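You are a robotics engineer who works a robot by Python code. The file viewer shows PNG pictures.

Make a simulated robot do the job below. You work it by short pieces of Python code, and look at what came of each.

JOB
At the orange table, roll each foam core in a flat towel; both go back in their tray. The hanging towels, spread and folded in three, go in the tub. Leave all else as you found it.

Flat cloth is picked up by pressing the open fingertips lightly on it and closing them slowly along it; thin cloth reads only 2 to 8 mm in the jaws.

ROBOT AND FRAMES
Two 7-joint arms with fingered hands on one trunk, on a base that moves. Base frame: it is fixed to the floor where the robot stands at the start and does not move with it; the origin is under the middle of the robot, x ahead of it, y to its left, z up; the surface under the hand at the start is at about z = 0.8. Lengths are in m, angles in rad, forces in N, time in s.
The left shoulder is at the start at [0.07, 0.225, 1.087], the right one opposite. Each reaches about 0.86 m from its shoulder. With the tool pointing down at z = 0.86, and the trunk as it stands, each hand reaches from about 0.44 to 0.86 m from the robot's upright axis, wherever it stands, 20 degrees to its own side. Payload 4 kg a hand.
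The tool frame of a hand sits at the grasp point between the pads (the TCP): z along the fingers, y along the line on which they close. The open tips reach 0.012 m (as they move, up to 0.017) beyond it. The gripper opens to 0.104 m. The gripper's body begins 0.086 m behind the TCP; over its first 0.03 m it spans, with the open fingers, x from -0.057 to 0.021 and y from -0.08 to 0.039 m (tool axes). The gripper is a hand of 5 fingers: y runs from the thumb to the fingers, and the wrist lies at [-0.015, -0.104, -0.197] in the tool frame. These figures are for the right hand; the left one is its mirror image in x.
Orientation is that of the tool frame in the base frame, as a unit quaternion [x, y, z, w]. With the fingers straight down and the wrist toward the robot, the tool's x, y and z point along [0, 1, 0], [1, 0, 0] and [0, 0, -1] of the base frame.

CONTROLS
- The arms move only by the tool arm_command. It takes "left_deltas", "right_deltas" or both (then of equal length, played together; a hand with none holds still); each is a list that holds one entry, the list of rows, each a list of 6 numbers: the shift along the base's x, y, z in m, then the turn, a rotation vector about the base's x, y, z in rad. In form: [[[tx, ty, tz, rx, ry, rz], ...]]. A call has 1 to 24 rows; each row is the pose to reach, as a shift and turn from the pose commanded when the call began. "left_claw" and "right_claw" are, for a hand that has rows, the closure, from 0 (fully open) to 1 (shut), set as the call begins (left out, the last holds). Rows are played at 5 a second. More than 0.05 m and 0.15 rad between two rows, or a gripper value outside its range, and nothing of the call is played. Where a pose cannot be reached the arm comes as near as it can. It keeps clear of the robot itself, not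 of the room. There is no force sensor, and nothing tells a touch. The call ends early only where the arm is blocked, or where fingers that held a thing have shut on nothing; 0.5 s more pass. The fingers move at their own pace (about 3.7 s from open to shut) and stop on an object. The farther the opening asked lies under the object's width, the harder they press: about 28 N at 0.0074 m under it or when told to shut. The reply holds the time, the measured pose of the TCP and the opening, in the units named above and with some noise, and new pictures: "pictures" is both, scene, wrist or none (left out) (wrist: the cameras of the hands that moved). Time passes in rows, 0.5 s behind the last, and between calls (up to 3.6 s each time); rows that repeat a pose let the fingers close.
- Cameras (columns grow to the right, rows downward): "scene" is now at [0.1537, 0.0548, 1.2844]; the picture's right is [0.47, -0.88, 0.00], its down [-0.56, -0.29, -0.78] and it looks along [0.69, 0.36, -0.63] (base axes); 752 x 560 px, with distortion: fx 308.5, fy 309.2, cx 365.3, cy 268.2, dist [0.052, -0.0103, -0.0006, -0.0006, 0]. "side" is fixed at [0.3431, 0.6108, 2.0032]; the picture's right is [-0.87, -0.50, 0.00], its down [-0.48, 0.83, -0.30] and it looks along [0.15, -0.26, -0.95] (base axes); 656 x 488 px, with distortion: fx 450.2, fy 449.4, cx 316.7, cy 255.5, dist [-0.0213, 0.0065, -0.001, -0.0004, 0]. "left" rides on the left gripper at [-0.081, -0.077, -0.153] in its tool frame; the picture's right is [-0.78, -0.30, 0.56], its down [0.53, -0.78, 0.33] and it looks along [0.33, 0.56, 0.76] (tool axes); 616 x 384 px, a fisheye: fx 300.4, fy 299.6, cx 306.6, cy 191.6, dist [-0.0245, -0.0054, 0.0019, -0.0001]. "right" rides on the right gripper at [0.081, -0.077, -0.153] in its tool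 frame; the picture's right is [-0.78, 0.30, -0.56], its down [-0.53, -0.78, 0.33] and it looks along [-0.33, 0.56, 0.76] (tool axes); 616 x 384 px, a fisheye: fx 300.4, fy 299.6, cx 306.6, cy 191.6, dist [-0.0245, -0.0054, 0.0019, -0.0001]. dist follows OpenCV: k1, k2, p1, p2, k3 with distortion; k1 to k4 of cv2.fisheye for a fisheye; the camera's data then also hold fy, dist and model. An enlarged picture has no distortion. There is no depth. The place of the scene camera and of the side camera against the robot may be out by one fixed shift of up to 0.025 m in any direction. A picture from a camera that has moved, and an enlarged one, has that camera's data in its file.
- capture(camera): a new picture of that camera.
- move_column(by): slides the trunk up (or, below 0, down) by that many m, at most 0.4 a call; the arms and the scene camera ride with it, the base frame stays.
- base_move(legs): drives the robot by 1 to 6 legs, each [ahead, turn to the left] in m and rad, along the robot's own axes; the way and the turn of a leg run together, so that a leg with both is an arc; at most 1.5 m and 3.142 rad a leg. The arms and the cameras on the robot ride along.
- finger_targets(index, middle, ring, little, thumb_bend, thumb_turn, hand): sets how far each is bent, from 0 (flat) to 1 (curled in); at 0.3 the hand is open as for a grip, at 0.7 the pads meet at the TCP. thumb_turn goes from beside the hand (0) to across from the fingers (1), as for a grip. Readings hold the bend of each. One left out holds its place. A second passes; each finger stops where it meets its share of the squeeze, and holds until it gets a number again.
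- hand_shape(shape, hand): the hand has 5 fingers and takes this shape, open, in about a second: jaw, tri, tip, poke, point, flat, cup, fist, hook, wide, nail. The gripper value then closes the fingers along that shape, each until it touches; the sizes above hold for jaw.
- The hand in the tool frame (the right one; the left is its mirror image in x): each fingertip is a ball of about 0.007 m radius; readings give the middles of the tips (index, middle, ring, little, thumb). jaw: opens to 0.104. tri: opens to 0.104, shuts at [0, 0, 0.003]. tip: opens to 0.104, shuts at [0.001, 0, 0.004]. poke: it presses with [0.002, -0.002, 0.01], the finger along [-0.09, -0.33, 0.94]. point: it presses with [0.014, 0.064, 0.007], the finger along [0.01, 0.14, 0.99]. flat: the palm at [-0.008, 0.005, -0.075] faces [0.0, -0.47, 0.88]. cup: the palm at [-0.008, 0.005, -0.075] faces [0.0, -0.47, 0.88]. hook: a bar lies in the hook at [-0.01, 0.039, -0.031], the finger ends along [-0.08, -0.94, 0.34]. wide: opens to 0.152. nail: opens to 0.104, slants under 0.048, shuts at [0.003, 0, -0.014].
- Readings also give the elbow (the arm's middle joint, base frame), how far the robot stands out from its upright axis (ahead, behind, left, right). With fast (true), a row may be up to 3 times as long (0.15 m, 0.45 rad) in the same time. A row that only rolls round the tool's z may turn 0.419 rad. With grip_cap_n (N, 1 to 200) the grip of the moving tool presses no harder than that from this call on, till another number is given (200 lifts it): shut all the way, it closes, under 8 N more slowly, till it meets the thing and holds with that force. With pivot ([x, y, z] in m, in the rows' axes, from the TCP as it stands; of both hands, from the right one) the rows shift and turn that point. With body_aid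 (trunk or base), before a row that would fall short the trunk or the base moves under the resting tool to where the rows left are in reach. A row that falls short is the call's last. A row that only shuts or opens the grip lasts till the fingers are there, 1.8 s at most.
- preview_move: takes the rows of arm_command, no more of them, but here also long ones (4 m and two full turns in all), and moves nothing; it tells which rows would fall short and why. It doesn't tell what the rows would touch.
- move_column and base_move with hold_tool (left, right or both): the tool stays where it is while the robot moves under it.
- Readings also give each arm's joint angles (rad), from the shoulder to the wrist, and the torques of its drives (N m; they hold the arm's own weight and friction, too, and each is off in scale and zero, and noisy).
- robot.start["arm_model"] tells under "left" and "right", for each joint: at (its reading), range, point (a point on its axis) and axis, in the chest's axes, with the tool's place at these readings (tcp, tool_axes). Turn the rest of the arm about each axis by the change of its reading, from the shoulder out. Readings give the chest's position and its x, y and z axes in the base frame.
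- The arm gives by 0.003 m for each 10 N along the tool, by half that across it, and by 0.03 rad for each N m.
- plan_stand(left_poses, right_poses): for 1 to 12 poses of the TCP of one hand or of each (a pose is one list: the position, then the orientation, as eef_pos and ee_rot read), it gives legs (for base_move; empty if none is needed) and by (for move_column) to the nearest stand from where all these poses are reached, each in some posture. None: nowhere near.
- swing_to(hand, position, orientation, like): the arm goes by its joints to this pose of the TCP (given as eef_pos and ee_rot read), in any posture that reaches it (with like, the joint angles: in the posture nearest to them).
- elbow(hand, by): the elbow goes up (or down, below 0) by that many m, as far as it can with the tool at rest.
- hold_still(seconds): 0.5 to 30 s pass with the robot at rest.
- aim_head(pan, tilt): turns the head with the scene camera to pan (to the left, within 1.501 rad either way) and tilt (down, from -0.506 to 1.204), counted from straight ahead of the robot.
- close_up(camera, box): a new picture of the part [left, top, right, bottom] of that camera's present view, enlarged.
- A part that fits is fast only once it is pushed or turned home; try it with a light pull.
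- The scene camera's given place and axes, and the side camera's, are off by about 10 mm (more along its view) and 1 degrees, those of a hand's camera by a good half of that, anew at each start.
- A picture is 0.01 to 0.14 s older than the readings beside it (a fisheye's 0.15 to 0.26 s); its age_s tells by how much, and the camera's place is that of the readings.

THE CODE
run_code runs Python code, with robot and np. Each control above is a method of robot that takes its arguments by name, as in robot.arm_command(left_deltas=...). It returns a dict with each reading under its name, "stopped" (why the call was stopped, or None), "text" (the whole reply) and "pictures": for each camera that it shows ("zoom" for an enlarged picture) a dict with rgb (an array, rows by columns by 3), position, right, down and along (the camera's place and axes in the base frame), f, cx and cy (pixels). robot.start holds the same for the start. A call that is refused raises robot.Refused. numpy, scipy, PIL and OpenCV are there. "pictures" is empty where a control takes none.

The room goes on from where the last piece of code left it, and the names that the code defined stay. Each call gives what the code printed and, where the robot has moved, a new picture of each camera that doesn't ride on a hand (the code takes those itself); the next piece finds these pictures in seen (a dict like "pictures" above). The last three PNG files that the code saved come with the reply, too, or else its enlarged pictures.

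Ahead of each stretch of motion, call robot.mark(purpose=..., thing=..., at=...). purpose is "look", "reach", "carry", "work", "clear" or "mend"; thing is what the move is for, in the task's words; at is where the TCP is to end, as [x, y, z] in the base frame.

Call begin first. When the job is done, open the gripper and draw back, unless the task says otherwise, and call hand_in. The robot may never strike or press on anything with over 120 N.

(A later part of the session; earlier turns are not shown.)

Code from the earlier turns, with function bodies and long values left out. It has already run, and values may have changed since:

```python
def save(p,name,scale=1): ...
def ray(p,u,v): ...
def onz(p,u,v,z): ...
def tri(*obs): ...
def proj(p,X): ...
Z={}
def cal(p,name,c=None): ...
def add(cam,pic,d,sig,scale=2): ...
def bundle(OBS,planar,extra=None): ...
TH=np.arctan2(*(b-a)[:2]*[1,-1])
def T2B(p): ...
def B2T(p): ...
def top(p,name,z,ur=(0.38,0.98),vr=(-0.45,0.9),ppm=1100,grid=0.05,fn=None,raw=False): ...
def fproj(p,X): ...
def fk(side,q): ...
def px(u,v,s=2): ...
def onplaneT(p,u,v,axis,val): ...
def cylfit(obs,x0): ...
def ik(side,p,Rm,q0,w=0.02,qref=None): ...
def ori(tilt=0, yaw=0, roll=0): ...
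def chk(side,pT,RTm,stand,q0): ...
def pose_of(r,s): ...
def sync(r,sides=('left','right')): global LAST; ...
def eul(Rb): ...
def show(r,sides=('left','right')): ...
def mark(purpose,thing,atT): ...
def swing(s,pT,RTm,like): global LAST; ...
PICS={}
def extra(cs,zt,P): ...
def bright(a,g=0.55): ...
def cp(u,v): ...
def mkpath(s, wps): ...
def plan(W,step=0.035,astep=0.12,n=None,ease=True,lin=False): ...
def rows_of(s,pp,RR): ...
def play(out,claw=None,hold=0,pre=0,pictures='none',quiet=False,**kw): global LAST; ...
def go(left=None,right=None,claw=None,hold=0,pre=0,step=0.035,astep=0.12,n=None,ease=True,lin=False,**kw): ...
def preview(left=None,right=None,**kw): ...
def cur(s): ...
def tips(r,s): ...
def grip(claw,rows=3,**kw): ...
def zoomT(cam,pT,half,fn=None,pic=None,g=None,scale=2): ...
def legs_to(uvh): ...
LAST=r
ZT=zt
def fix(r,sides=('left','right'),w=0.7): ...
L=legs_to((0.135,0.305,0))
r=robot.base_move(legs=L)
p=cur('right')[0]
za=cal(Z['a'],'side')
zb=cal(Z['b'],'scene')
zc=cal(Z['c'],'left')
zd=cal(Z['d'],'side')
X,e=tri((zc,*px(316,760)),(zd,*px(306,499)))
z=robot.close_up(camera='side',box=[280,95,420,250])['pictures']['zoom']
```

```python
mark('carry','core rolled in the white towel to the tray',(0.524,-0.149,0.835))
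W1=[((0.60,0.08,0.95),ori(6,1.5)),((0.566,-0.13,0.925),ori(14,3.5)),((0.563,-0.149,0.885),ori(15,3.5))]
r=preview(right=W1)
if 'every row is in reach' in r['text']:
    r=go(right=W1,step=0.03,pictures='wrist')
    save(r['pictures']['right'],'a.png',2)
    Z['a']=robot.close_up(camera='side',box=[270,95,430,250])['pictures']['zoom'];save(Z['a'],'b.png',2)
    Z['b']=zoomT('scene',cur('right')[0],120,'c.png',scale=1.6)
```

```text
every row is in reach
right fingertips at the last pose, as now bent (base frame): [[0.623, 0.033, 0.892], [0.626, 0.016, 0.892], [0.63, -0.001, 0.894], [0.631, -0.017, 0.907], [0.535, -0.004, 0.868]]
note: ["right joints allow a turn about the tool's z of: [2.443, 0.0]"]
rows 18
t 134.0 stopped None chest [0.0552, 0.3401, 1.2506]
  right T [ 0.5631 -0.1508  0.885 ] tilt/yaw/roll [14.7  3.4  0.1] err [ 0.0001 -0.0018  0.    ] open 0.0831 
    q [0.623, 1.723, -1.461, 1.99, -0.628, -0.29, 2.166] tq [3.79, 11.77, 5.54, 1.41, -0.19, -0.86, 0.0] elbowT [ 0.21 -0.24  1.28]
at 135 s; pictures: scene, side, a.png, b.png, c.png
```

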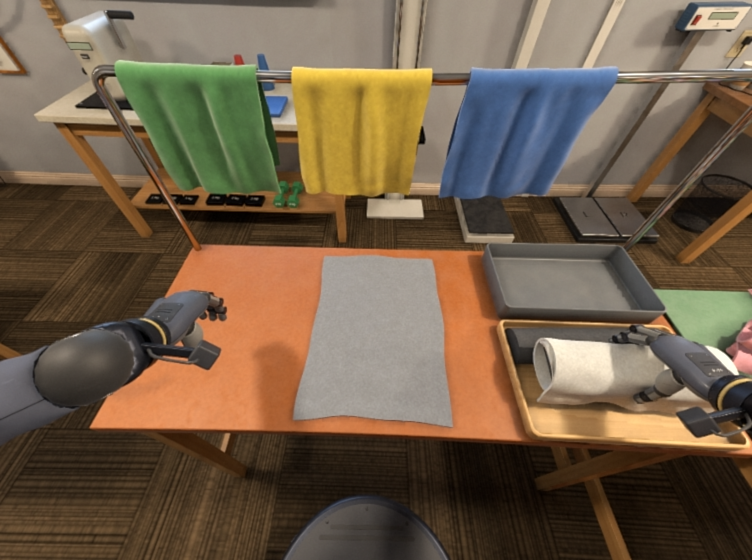

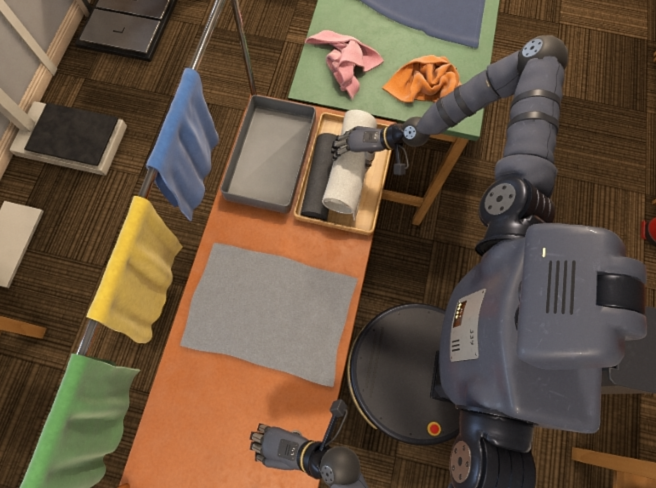

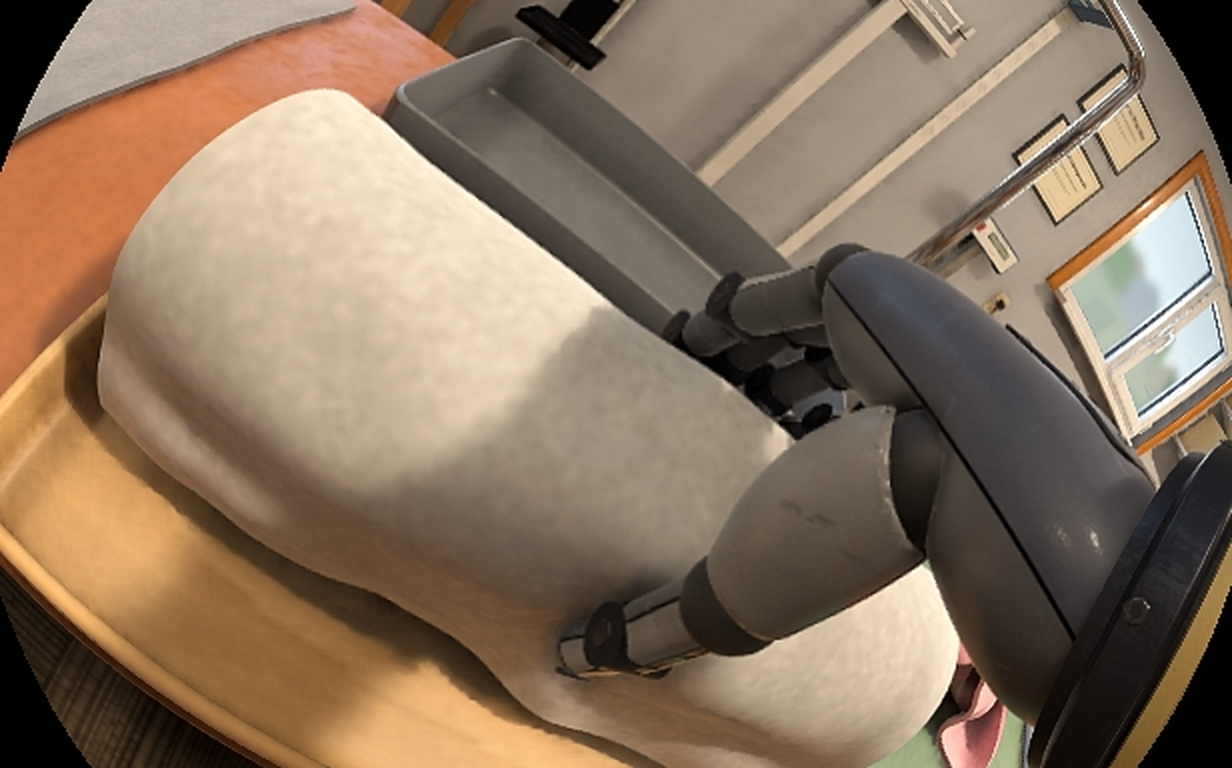

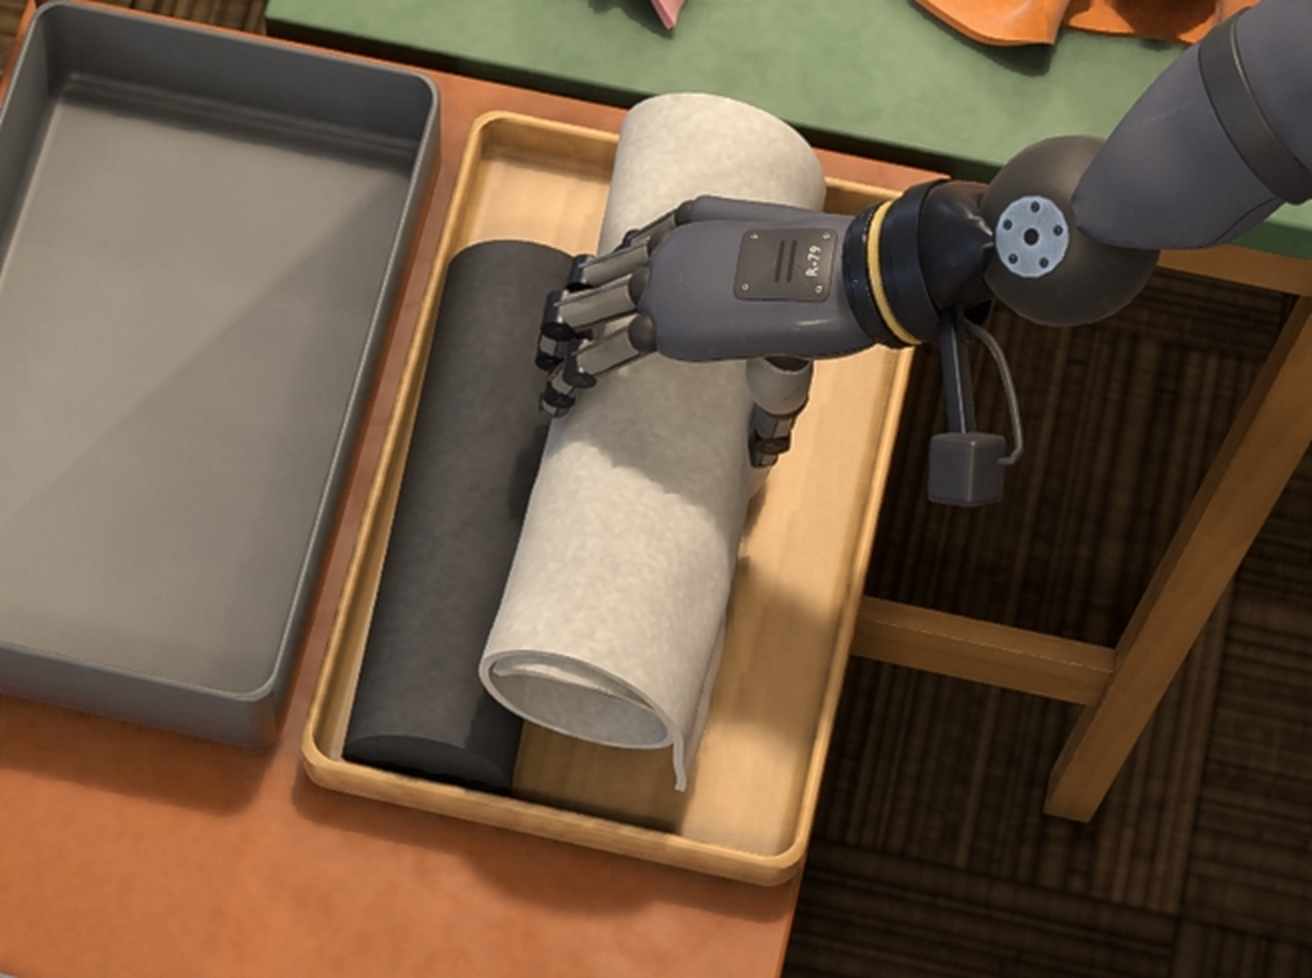

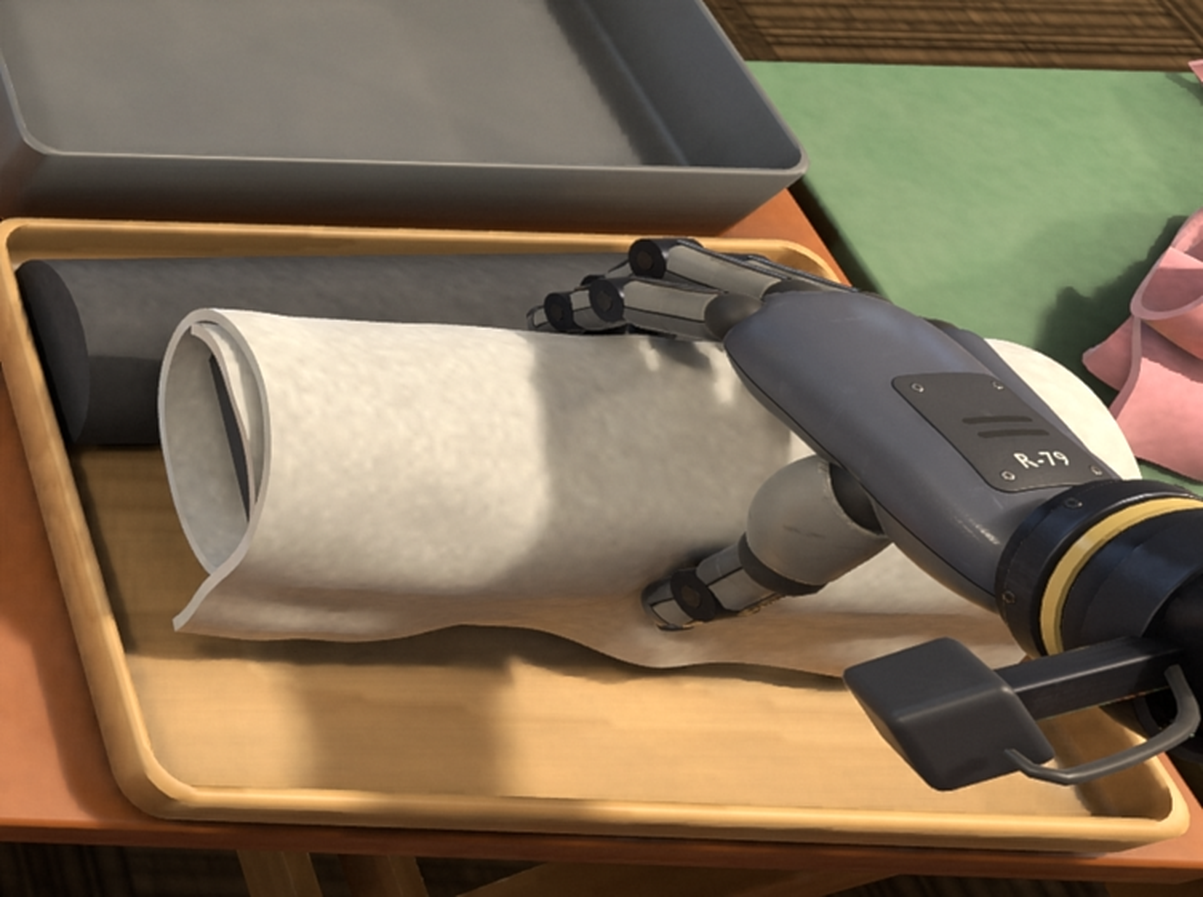

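```python
za=cal(Z['a'],'side');zb=cal(Z['b'],'scene')
X,e=tri((za,*px(682,790)),(zb,*px(177,629,1.6)));print('tail corner',B2T(X),e)
print('right end',B2T(onz(za,*px(700,93),0.91)),'left end',B2T(onz(za,*px(570,652),0.91)))
W1=[((0.563,-0.149,0.864),ori(15,3.5)),((0.545,-0.149,0.849),ori(10,3.5)),((0.526,-0.149,0.838),ori(3,3.5)),((0.524,-0.149,0.835),ori(0,3.5))]
r=preview(right=W1)
if 'every row is in reach' in r['text']:
    r=go(right=W1,step=0.008,astep=0.05,pictures='wrist')
    save(r['pictures']['right'],'a.png',2)
    Z['a']=robot.close_up(camera='side',box=[270,95,430,250])['pictures']['zoom'];save(Z['a'],'b.png',2)
    Z['b']=zoomT('scene',cur('right')[0],120,'c.png',scale=1.6)
```

```text
tail corner [ 0.5144 -0.0003  0.8264] 0.00019769161880704621
right end [ 0.5772 -0.3041  0.91  ] left end [ 0.5738 -0.0169  0.91  ]
every row is in reach
right fingertips at the last pose, as now bent (base frame): [[0.585, 0.022, 0.83], [0.589, 0.005, 0.831], [0.593, -0.011, 0.834], [0.598, -0.026, 0.847], [0.495, -0.016, 0.832]]
note: ["right joints allow a turn about the tool's z of: [2.618, -0.175]"]
rows 12
t 137.5 stopped None chest [0.0552, 0.3403, 1.2506]
  right T [ 0.5235 -0.1506  0.8358] tilt/yaw/roll [-0.3  3.6  0.1] err [-0.0005 -0.0016  0.0008] open 0.0834 
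    q [0.298, 1.676, -1.173, 1.948, 0.206, -0.257, 1.375] tq [3.36, 12.3, 2.63, 1.33, -0.15, -0.16, 0.01] elbowT [ 0.23 -0.24  1.27]
at 137 s; pictures: scene, side, a.png, b.png, c.png
```

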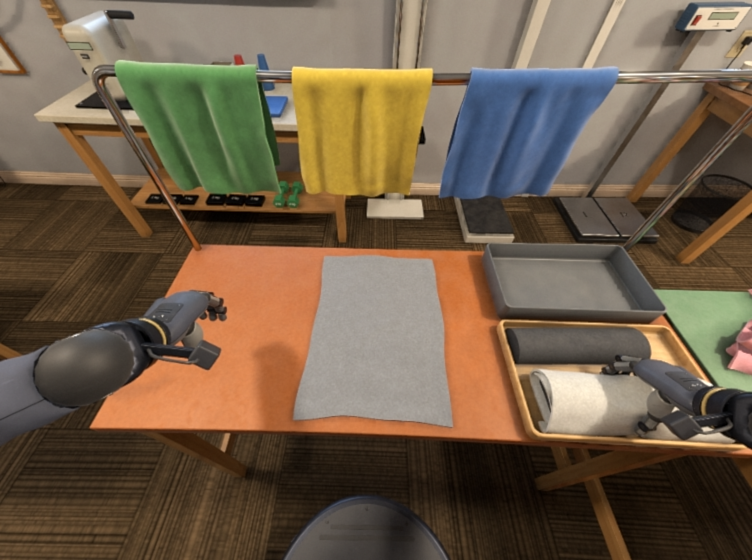

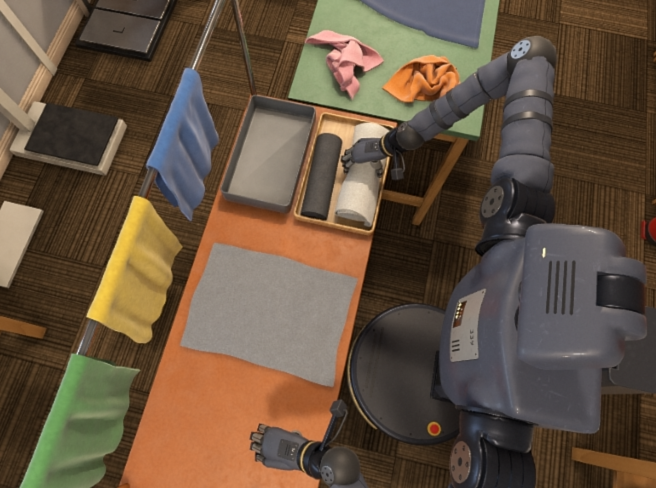

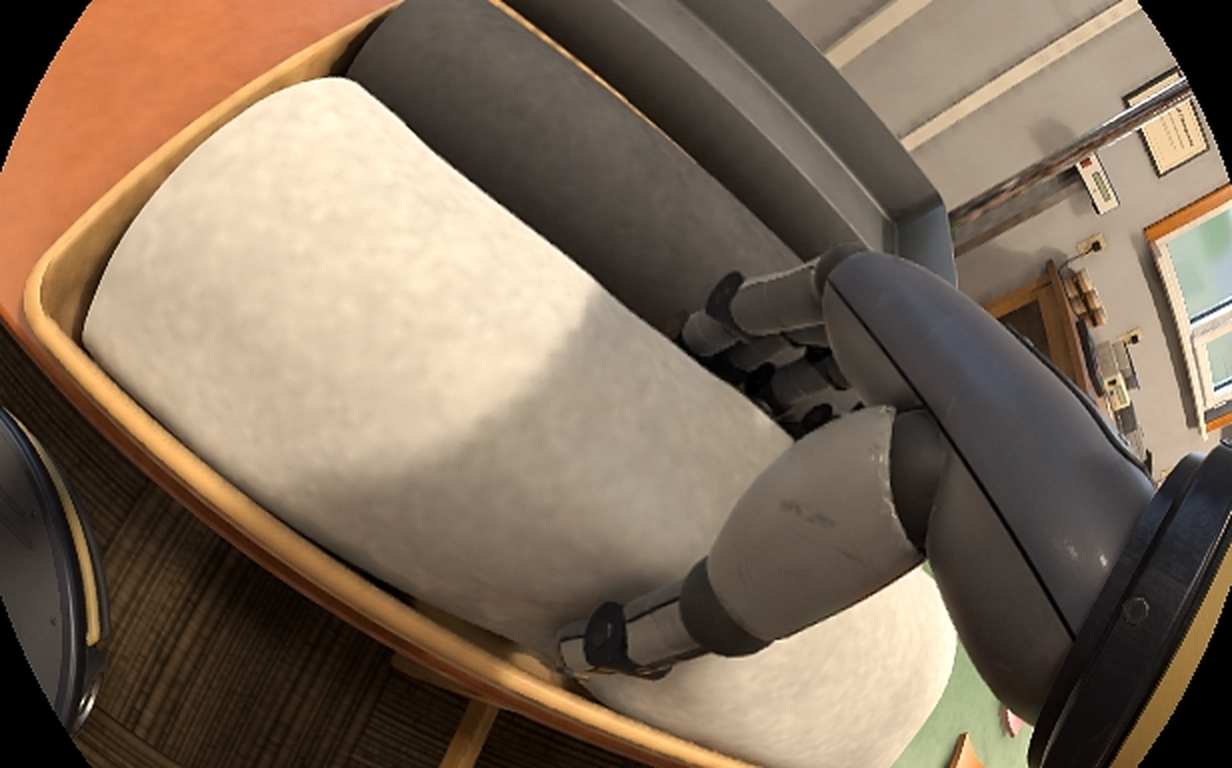

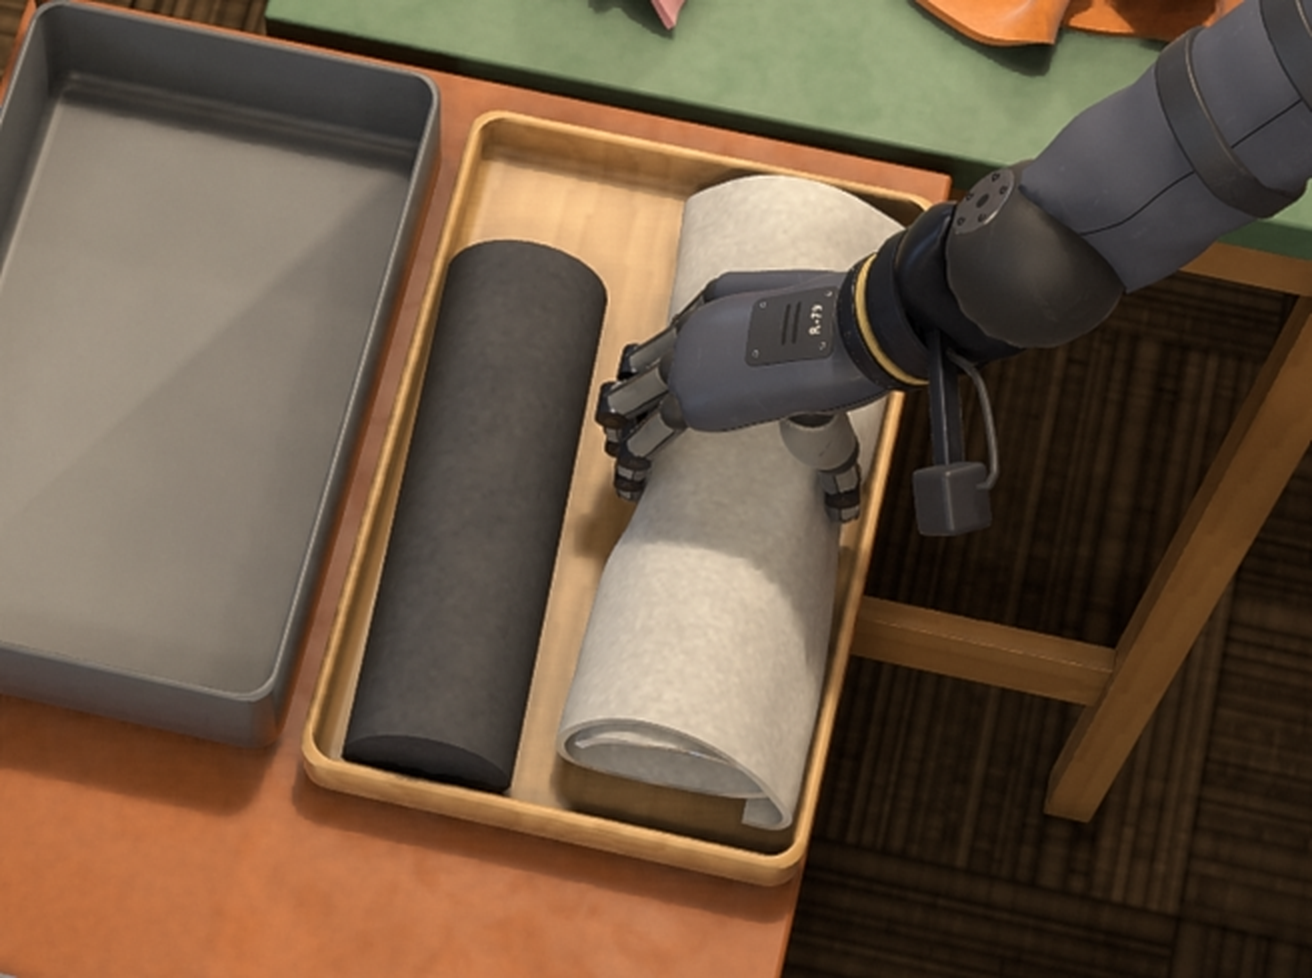

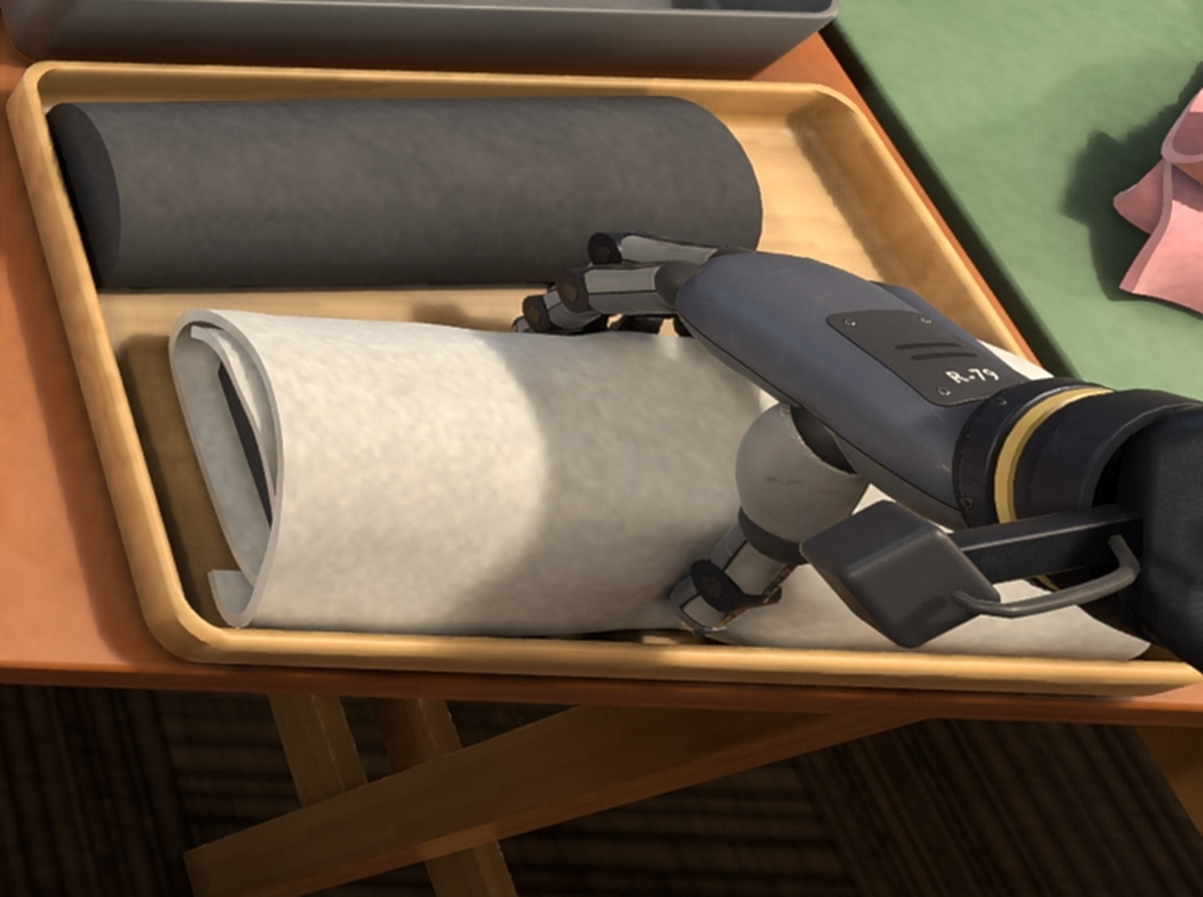

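```python
fix(LAST,['right'],0.6)
mark('clear','core rolled in the white towel',(0.53,-0.149,0.895))
W1=[((0.526,-0.149,0.85),ori(0,3.5)),((0.545,-0.143,0.893),ori(2,3.3)),((0.61,-0.12,0.895),ori(9,2.8)),((0.632,-0.112,0.878),ori(10,2.6))]
r=go(right=W1,claw={'right':0.06},pre=3,step=0.022,pictures='wrist')
print(r['right_fingertips'])
save(r['pictures']['right'],'a.png',2)
Z['a']=robot.close_up(camera='side',box=[270,95,430,250])['pictures']['zoom'];save(Z['a'],'b.png',2)
Z['b']=zoomT('scene',(0.56,-0.13,0.83),120,'c.png',scale=1.6)
```

```text
note: ["right joints allow a turn about the tool's z of: [2.618, 0.0]"]
rows 13
t 140.9 stopped None chest [0.0552, 0.3401, 1.2506]
  right T [ 0.6327 -0.1121  0.8773] tilt/yaw/roll [9.8 2.9 0.1] err [ 0.0007 -0.0001 -0.0007] open 0.0949 
    q [0.318, 1.489, -0.908, 1.902, 0.417, -0.41, 1.117] tq [5.58, 12.45, 5.87, 1.73, -0.35, 0.29, -0.01] elbowT [ 0.25 -0.24  1.21]
[[0.0064, 0.0553, 0.0044], [-0.0109, 0.0559, 0.0034], [-0.0272, 0.056, 0.0009], [-0.0417, 0.0538, -0.0178], [0.0006, -0.0564, 0.0014]]
at 141 s; pictures: scene, side, a.png, b.png, c.png
```

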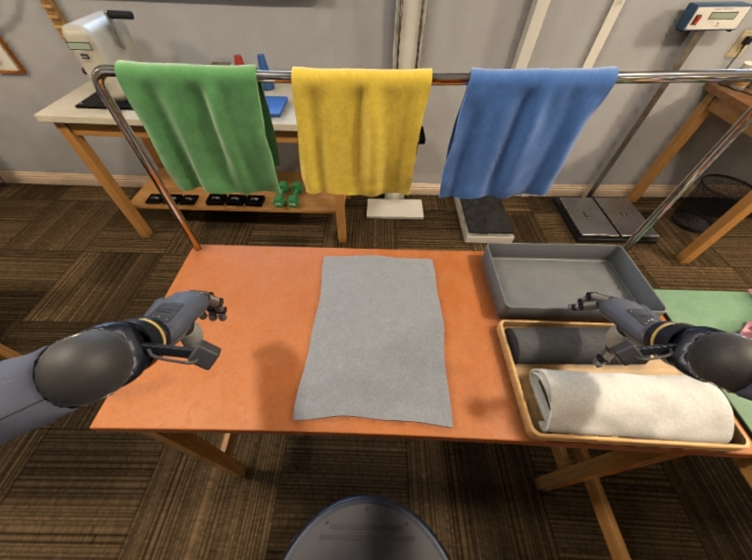

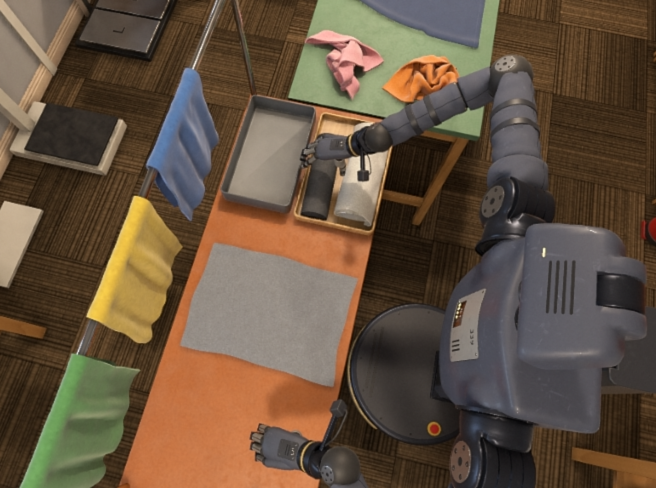

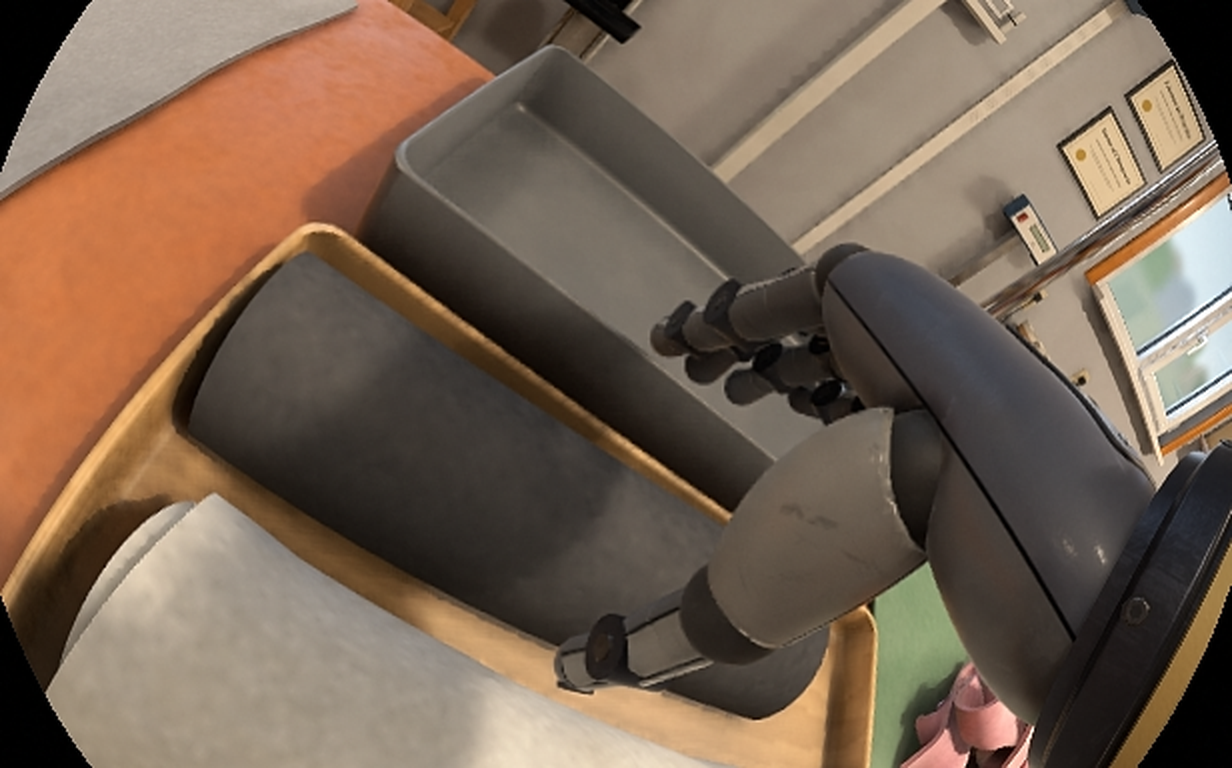

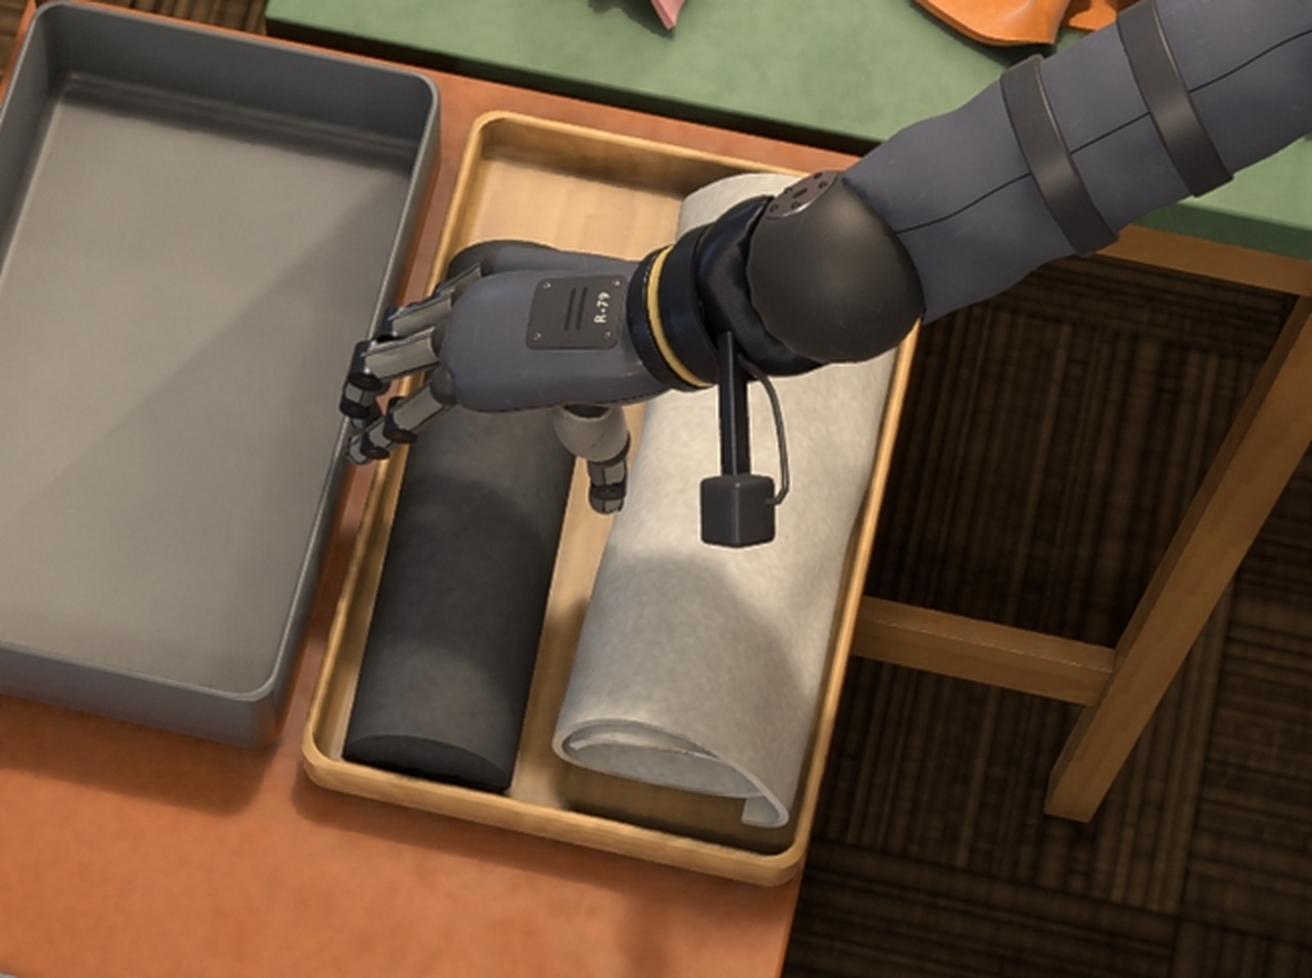

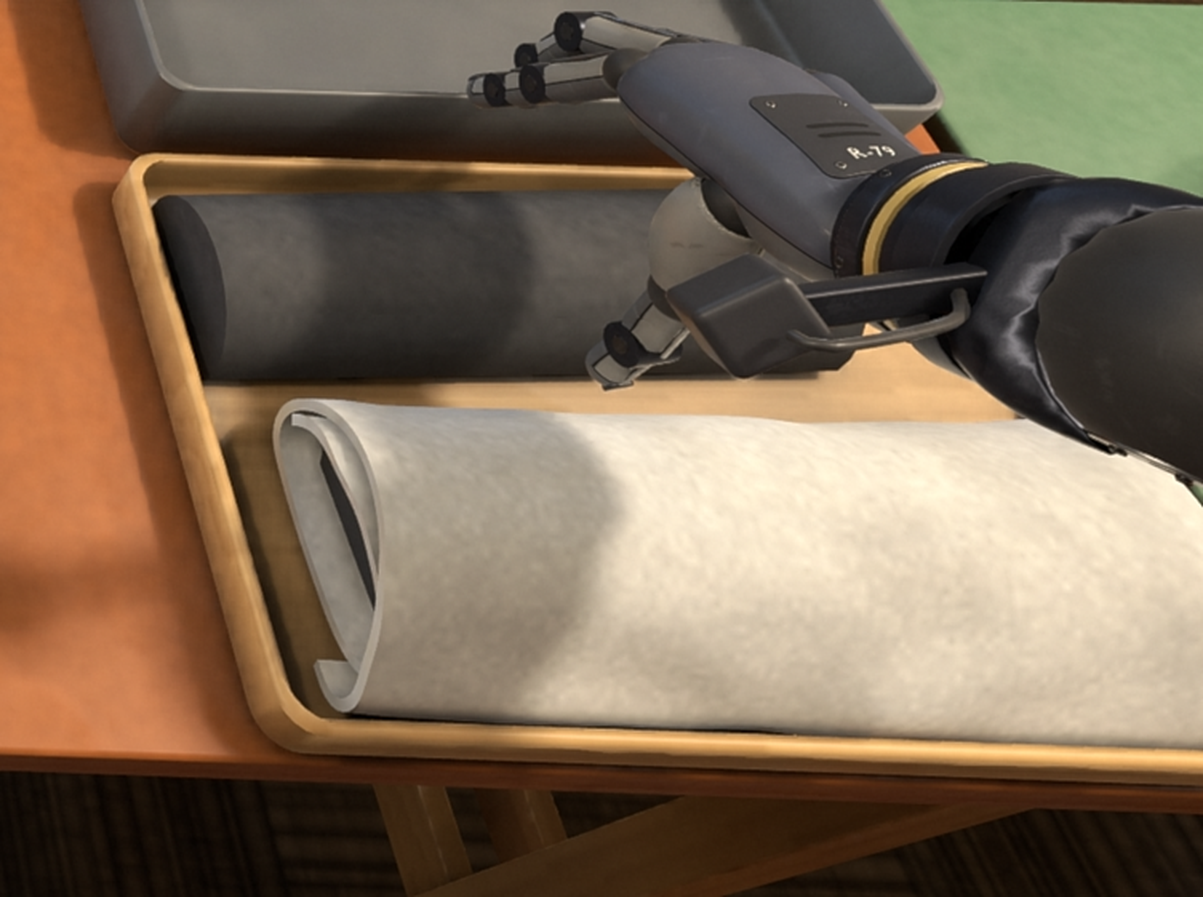

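```python
mark('reach','far foam core',(0.634,-0.112,0.832))
r=go(right=[((0.633,-0.112,0.85),ori(10,2.6)),((0.634,-0.112,0.832),ori(10,2.6))],claw={'right':0.14},step=0.015,pictures='wrist')
print(tips(r,'right'));save(r['pictures']['right'],'a.png',1.5)
if not r['stopped'] and abs(B2T(r['right_eef_pos'])[2]-0.832)<0.002:
    r=grip({'right':1.0},rows=7,grip_cap_n=9,pictures='wrist')
    print(tips(r,'right'));save(r['pictures']['right'],'b.png',2)
```

```text
note: ["right joints allow a turn about the tool's z of: [2.793, -0.175]"]
rows 6
t 142.4 stopped None chest [0.0552, 0.3401, 1.2504]
  right T [ 0.6349 -0.1126  0.8316] tilt/yaw/roll [9.9 2.9 0.1] err [ 0.0009 -0.0006 -0.0004] open 0.0921 
    q [0.316, 1.391, -0.97, 1.796, 0.26, -0.37, 1.208] tq [6.26, 12.92, 6.02, 2.34, -0.36, 0.21, 0.04] elbowT [ 0.26 -0.23  1.18]
[[ 0.6865 -0.1044  0.8356]
 [ 0.6876 -0.1203  0.8362]
 [ 0.6871 -0.1379  0.8397]
 [ 0.6858 -0.1533  0.8556]
 [ 0.5838 -0.1153  0.8199]]
note: ["right joints allow a turn about the tool's z of: [2.793, -0.175]"]
rows 7
t 146.0 stopped None chest [0.0556, 0.3403, 1.2504]
  right T [ 0.6353 -0.1124  0.8314] tilt/yaw/roll [9.9 2.9 0.1] err [ 0.0013 -0.0004 -0.0006] open 0.0728 
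    q [0.312, 1.389, -0.967, 1.796, 0.255, -0.37, 1.211] tq [4.76, 12.99, 4.16, 1.81, -0.15, -0.07, -0.06] elbowT [ 0.26 -0.23  1.18]
[[ 0.6714 -0.1039  0.8344]
 [ 0.6848 -0.1209  0.8358]
 [ 0.6724 -0.1387  0.8376]
 [ 0.675  -0.1535  0.8501]
 [ 0.5935 -0.1138  0.8199]]
at 146 s; pictures: scene, side, a.png, b.png
```

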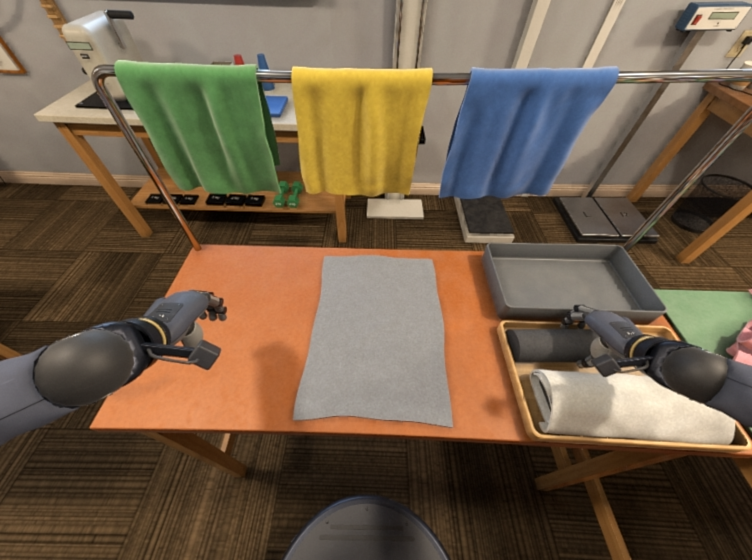

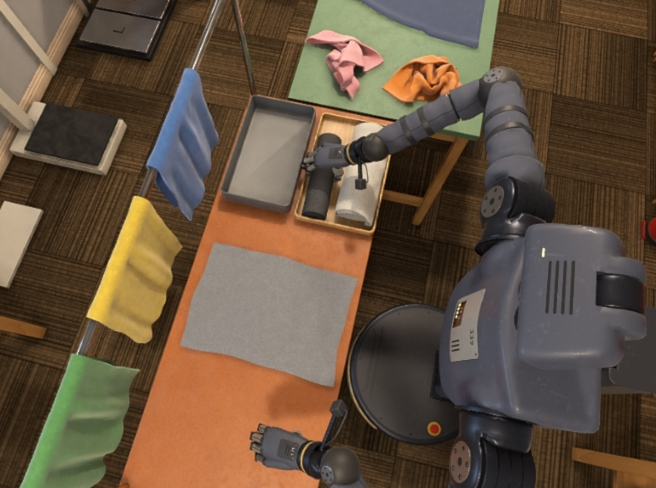

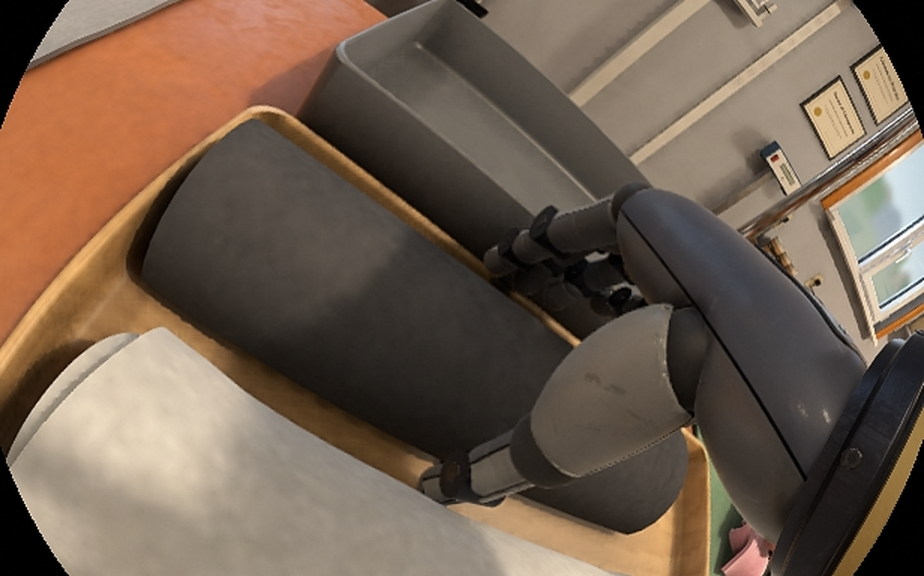

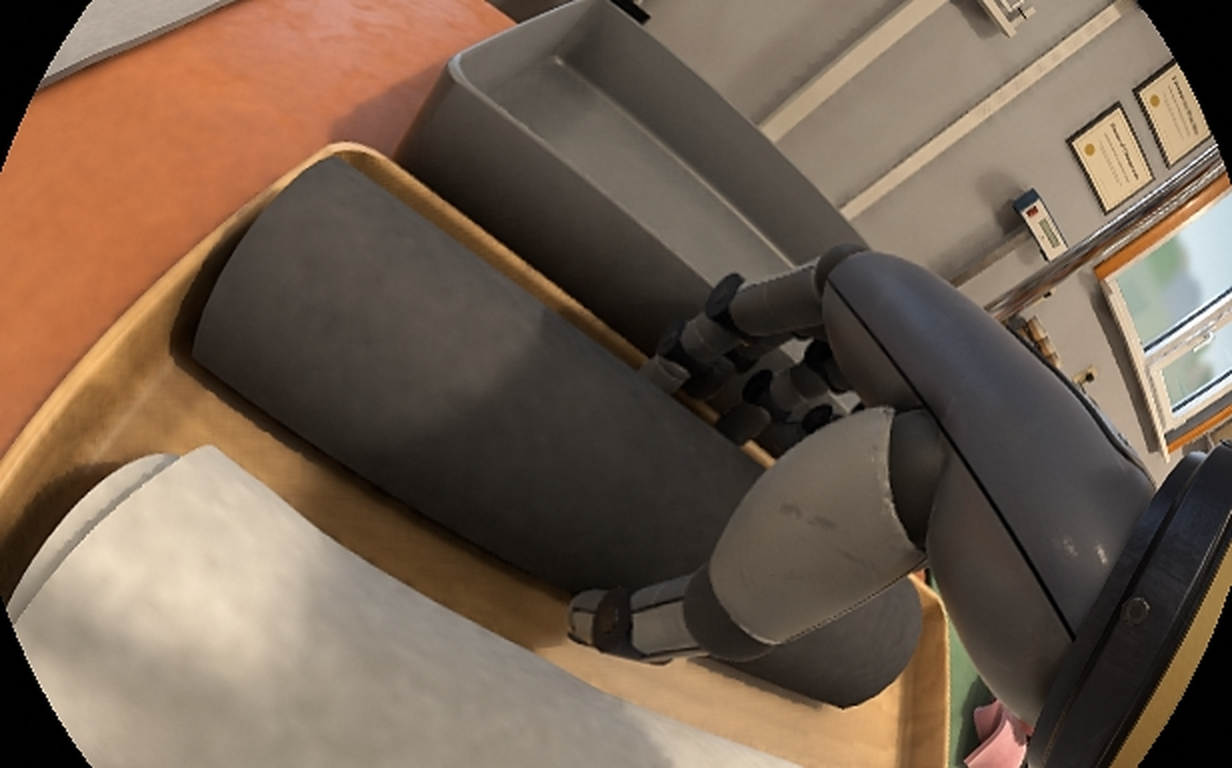

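```python
fix(LAST,['right'],0.6)
mark('carry','far foam core to the grey towel',(0.663,0.305,0.829))
W1=[((0.634,-0.113,0.86),ori(10,2.6)),((0.636,-0.10,0.905),ori(10,2.4)),((0.65,0.05,0.915),ori(10,1)),((0.661,0.26,0.90),ori(10,-0.5)),((0.662,0.305,0.865),ori(10,-0.9))]
r=preview(right=W1)
if 'every row is in reach' in r['text']:
    r=go(right=W1[:2],step=0.016,pictures='wrist');save(r['pictures']['right'],'a.png',1.5);print(r['right_fingertips'])
    if not r['stopped'] and r['right_opening']>0.04:
        r=go(right=W1[2:],step=0.035,pictures='wrist');print(r['right_fingertips'])
        Z['a']=zoomT('side',cur('right')[0],100,'b.png',scale=2)
        Z['b']=zoomT('scene',cur('right')[0],120,'c.png',scale=2)
```

```text
every row is in reach
right fingertips at the last pose, as now bent (base frame): [[0.585, 0.492, 0.867], [0.601, 0.479, 0.869], [0.593, 0.459, 0.871], [0.598, 0.445, 0.883], [0.511, 0.466, 0.853]]
note: ["right joints allow a turn about the tool's z of: [2.443, -0.175]"]
rows 7
t 147.7 stopped None chest [0.0552, 0.3401, 1.2504]
  right T [ 0.636  -0.1001  0.9048] tilt/yaw/roll [9.8 2.4 0.1] err [-0.     -0.0001 -0.0002] open 0.0589 
    q [0.41, 1.518, -0.941, 1.972, 0.496, -0.483, 1.084] tq [7.22, 12.57, 6.45, 2.06, -0.36, 0.24, -0.03] elbowT [ 0.25 -0.24  1.23]
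[[0.0064, 0.0328, 0.0045], [-0.011, 0.0365, 0.0038], [-0.028, 0.033, -0.0003], [-0.043, 0.0324, -0.0115], [0.0, -0.0386, 0.0034]]
note: ["right joints allow a turn about the tool's z of: [1.047, -4.189]"]
rows 14
t 150.9 stopped None chest [0.0552, 0.3404, 1.2505]
  right T [0.6618 0.3051 0.8652] tilt/yaw/roll [10.1 -1.   0. ] err [-0.0002  0.0001  0.0002] open 0.0533 
    q [0.642, 0.328, -1.194, 1.836, -0.058, -1.491, 1.243] tq [11.11, -0.69, 4.05, 5.41, -0.96, 0.14, -0.01] elbowT [0.42 0.   1.  ]
[[0.0048, 0.0311, 0.0038], [-0.011, 0.0352, 0.0035], [-0.0273, 0.03, -0.0004], [-0.0433, 0.0302, -0.0122], [-0.0001, -0.0364, 0.0031]]
at 151 s; pictures: scene, side, a.png, b.png, c.png
```

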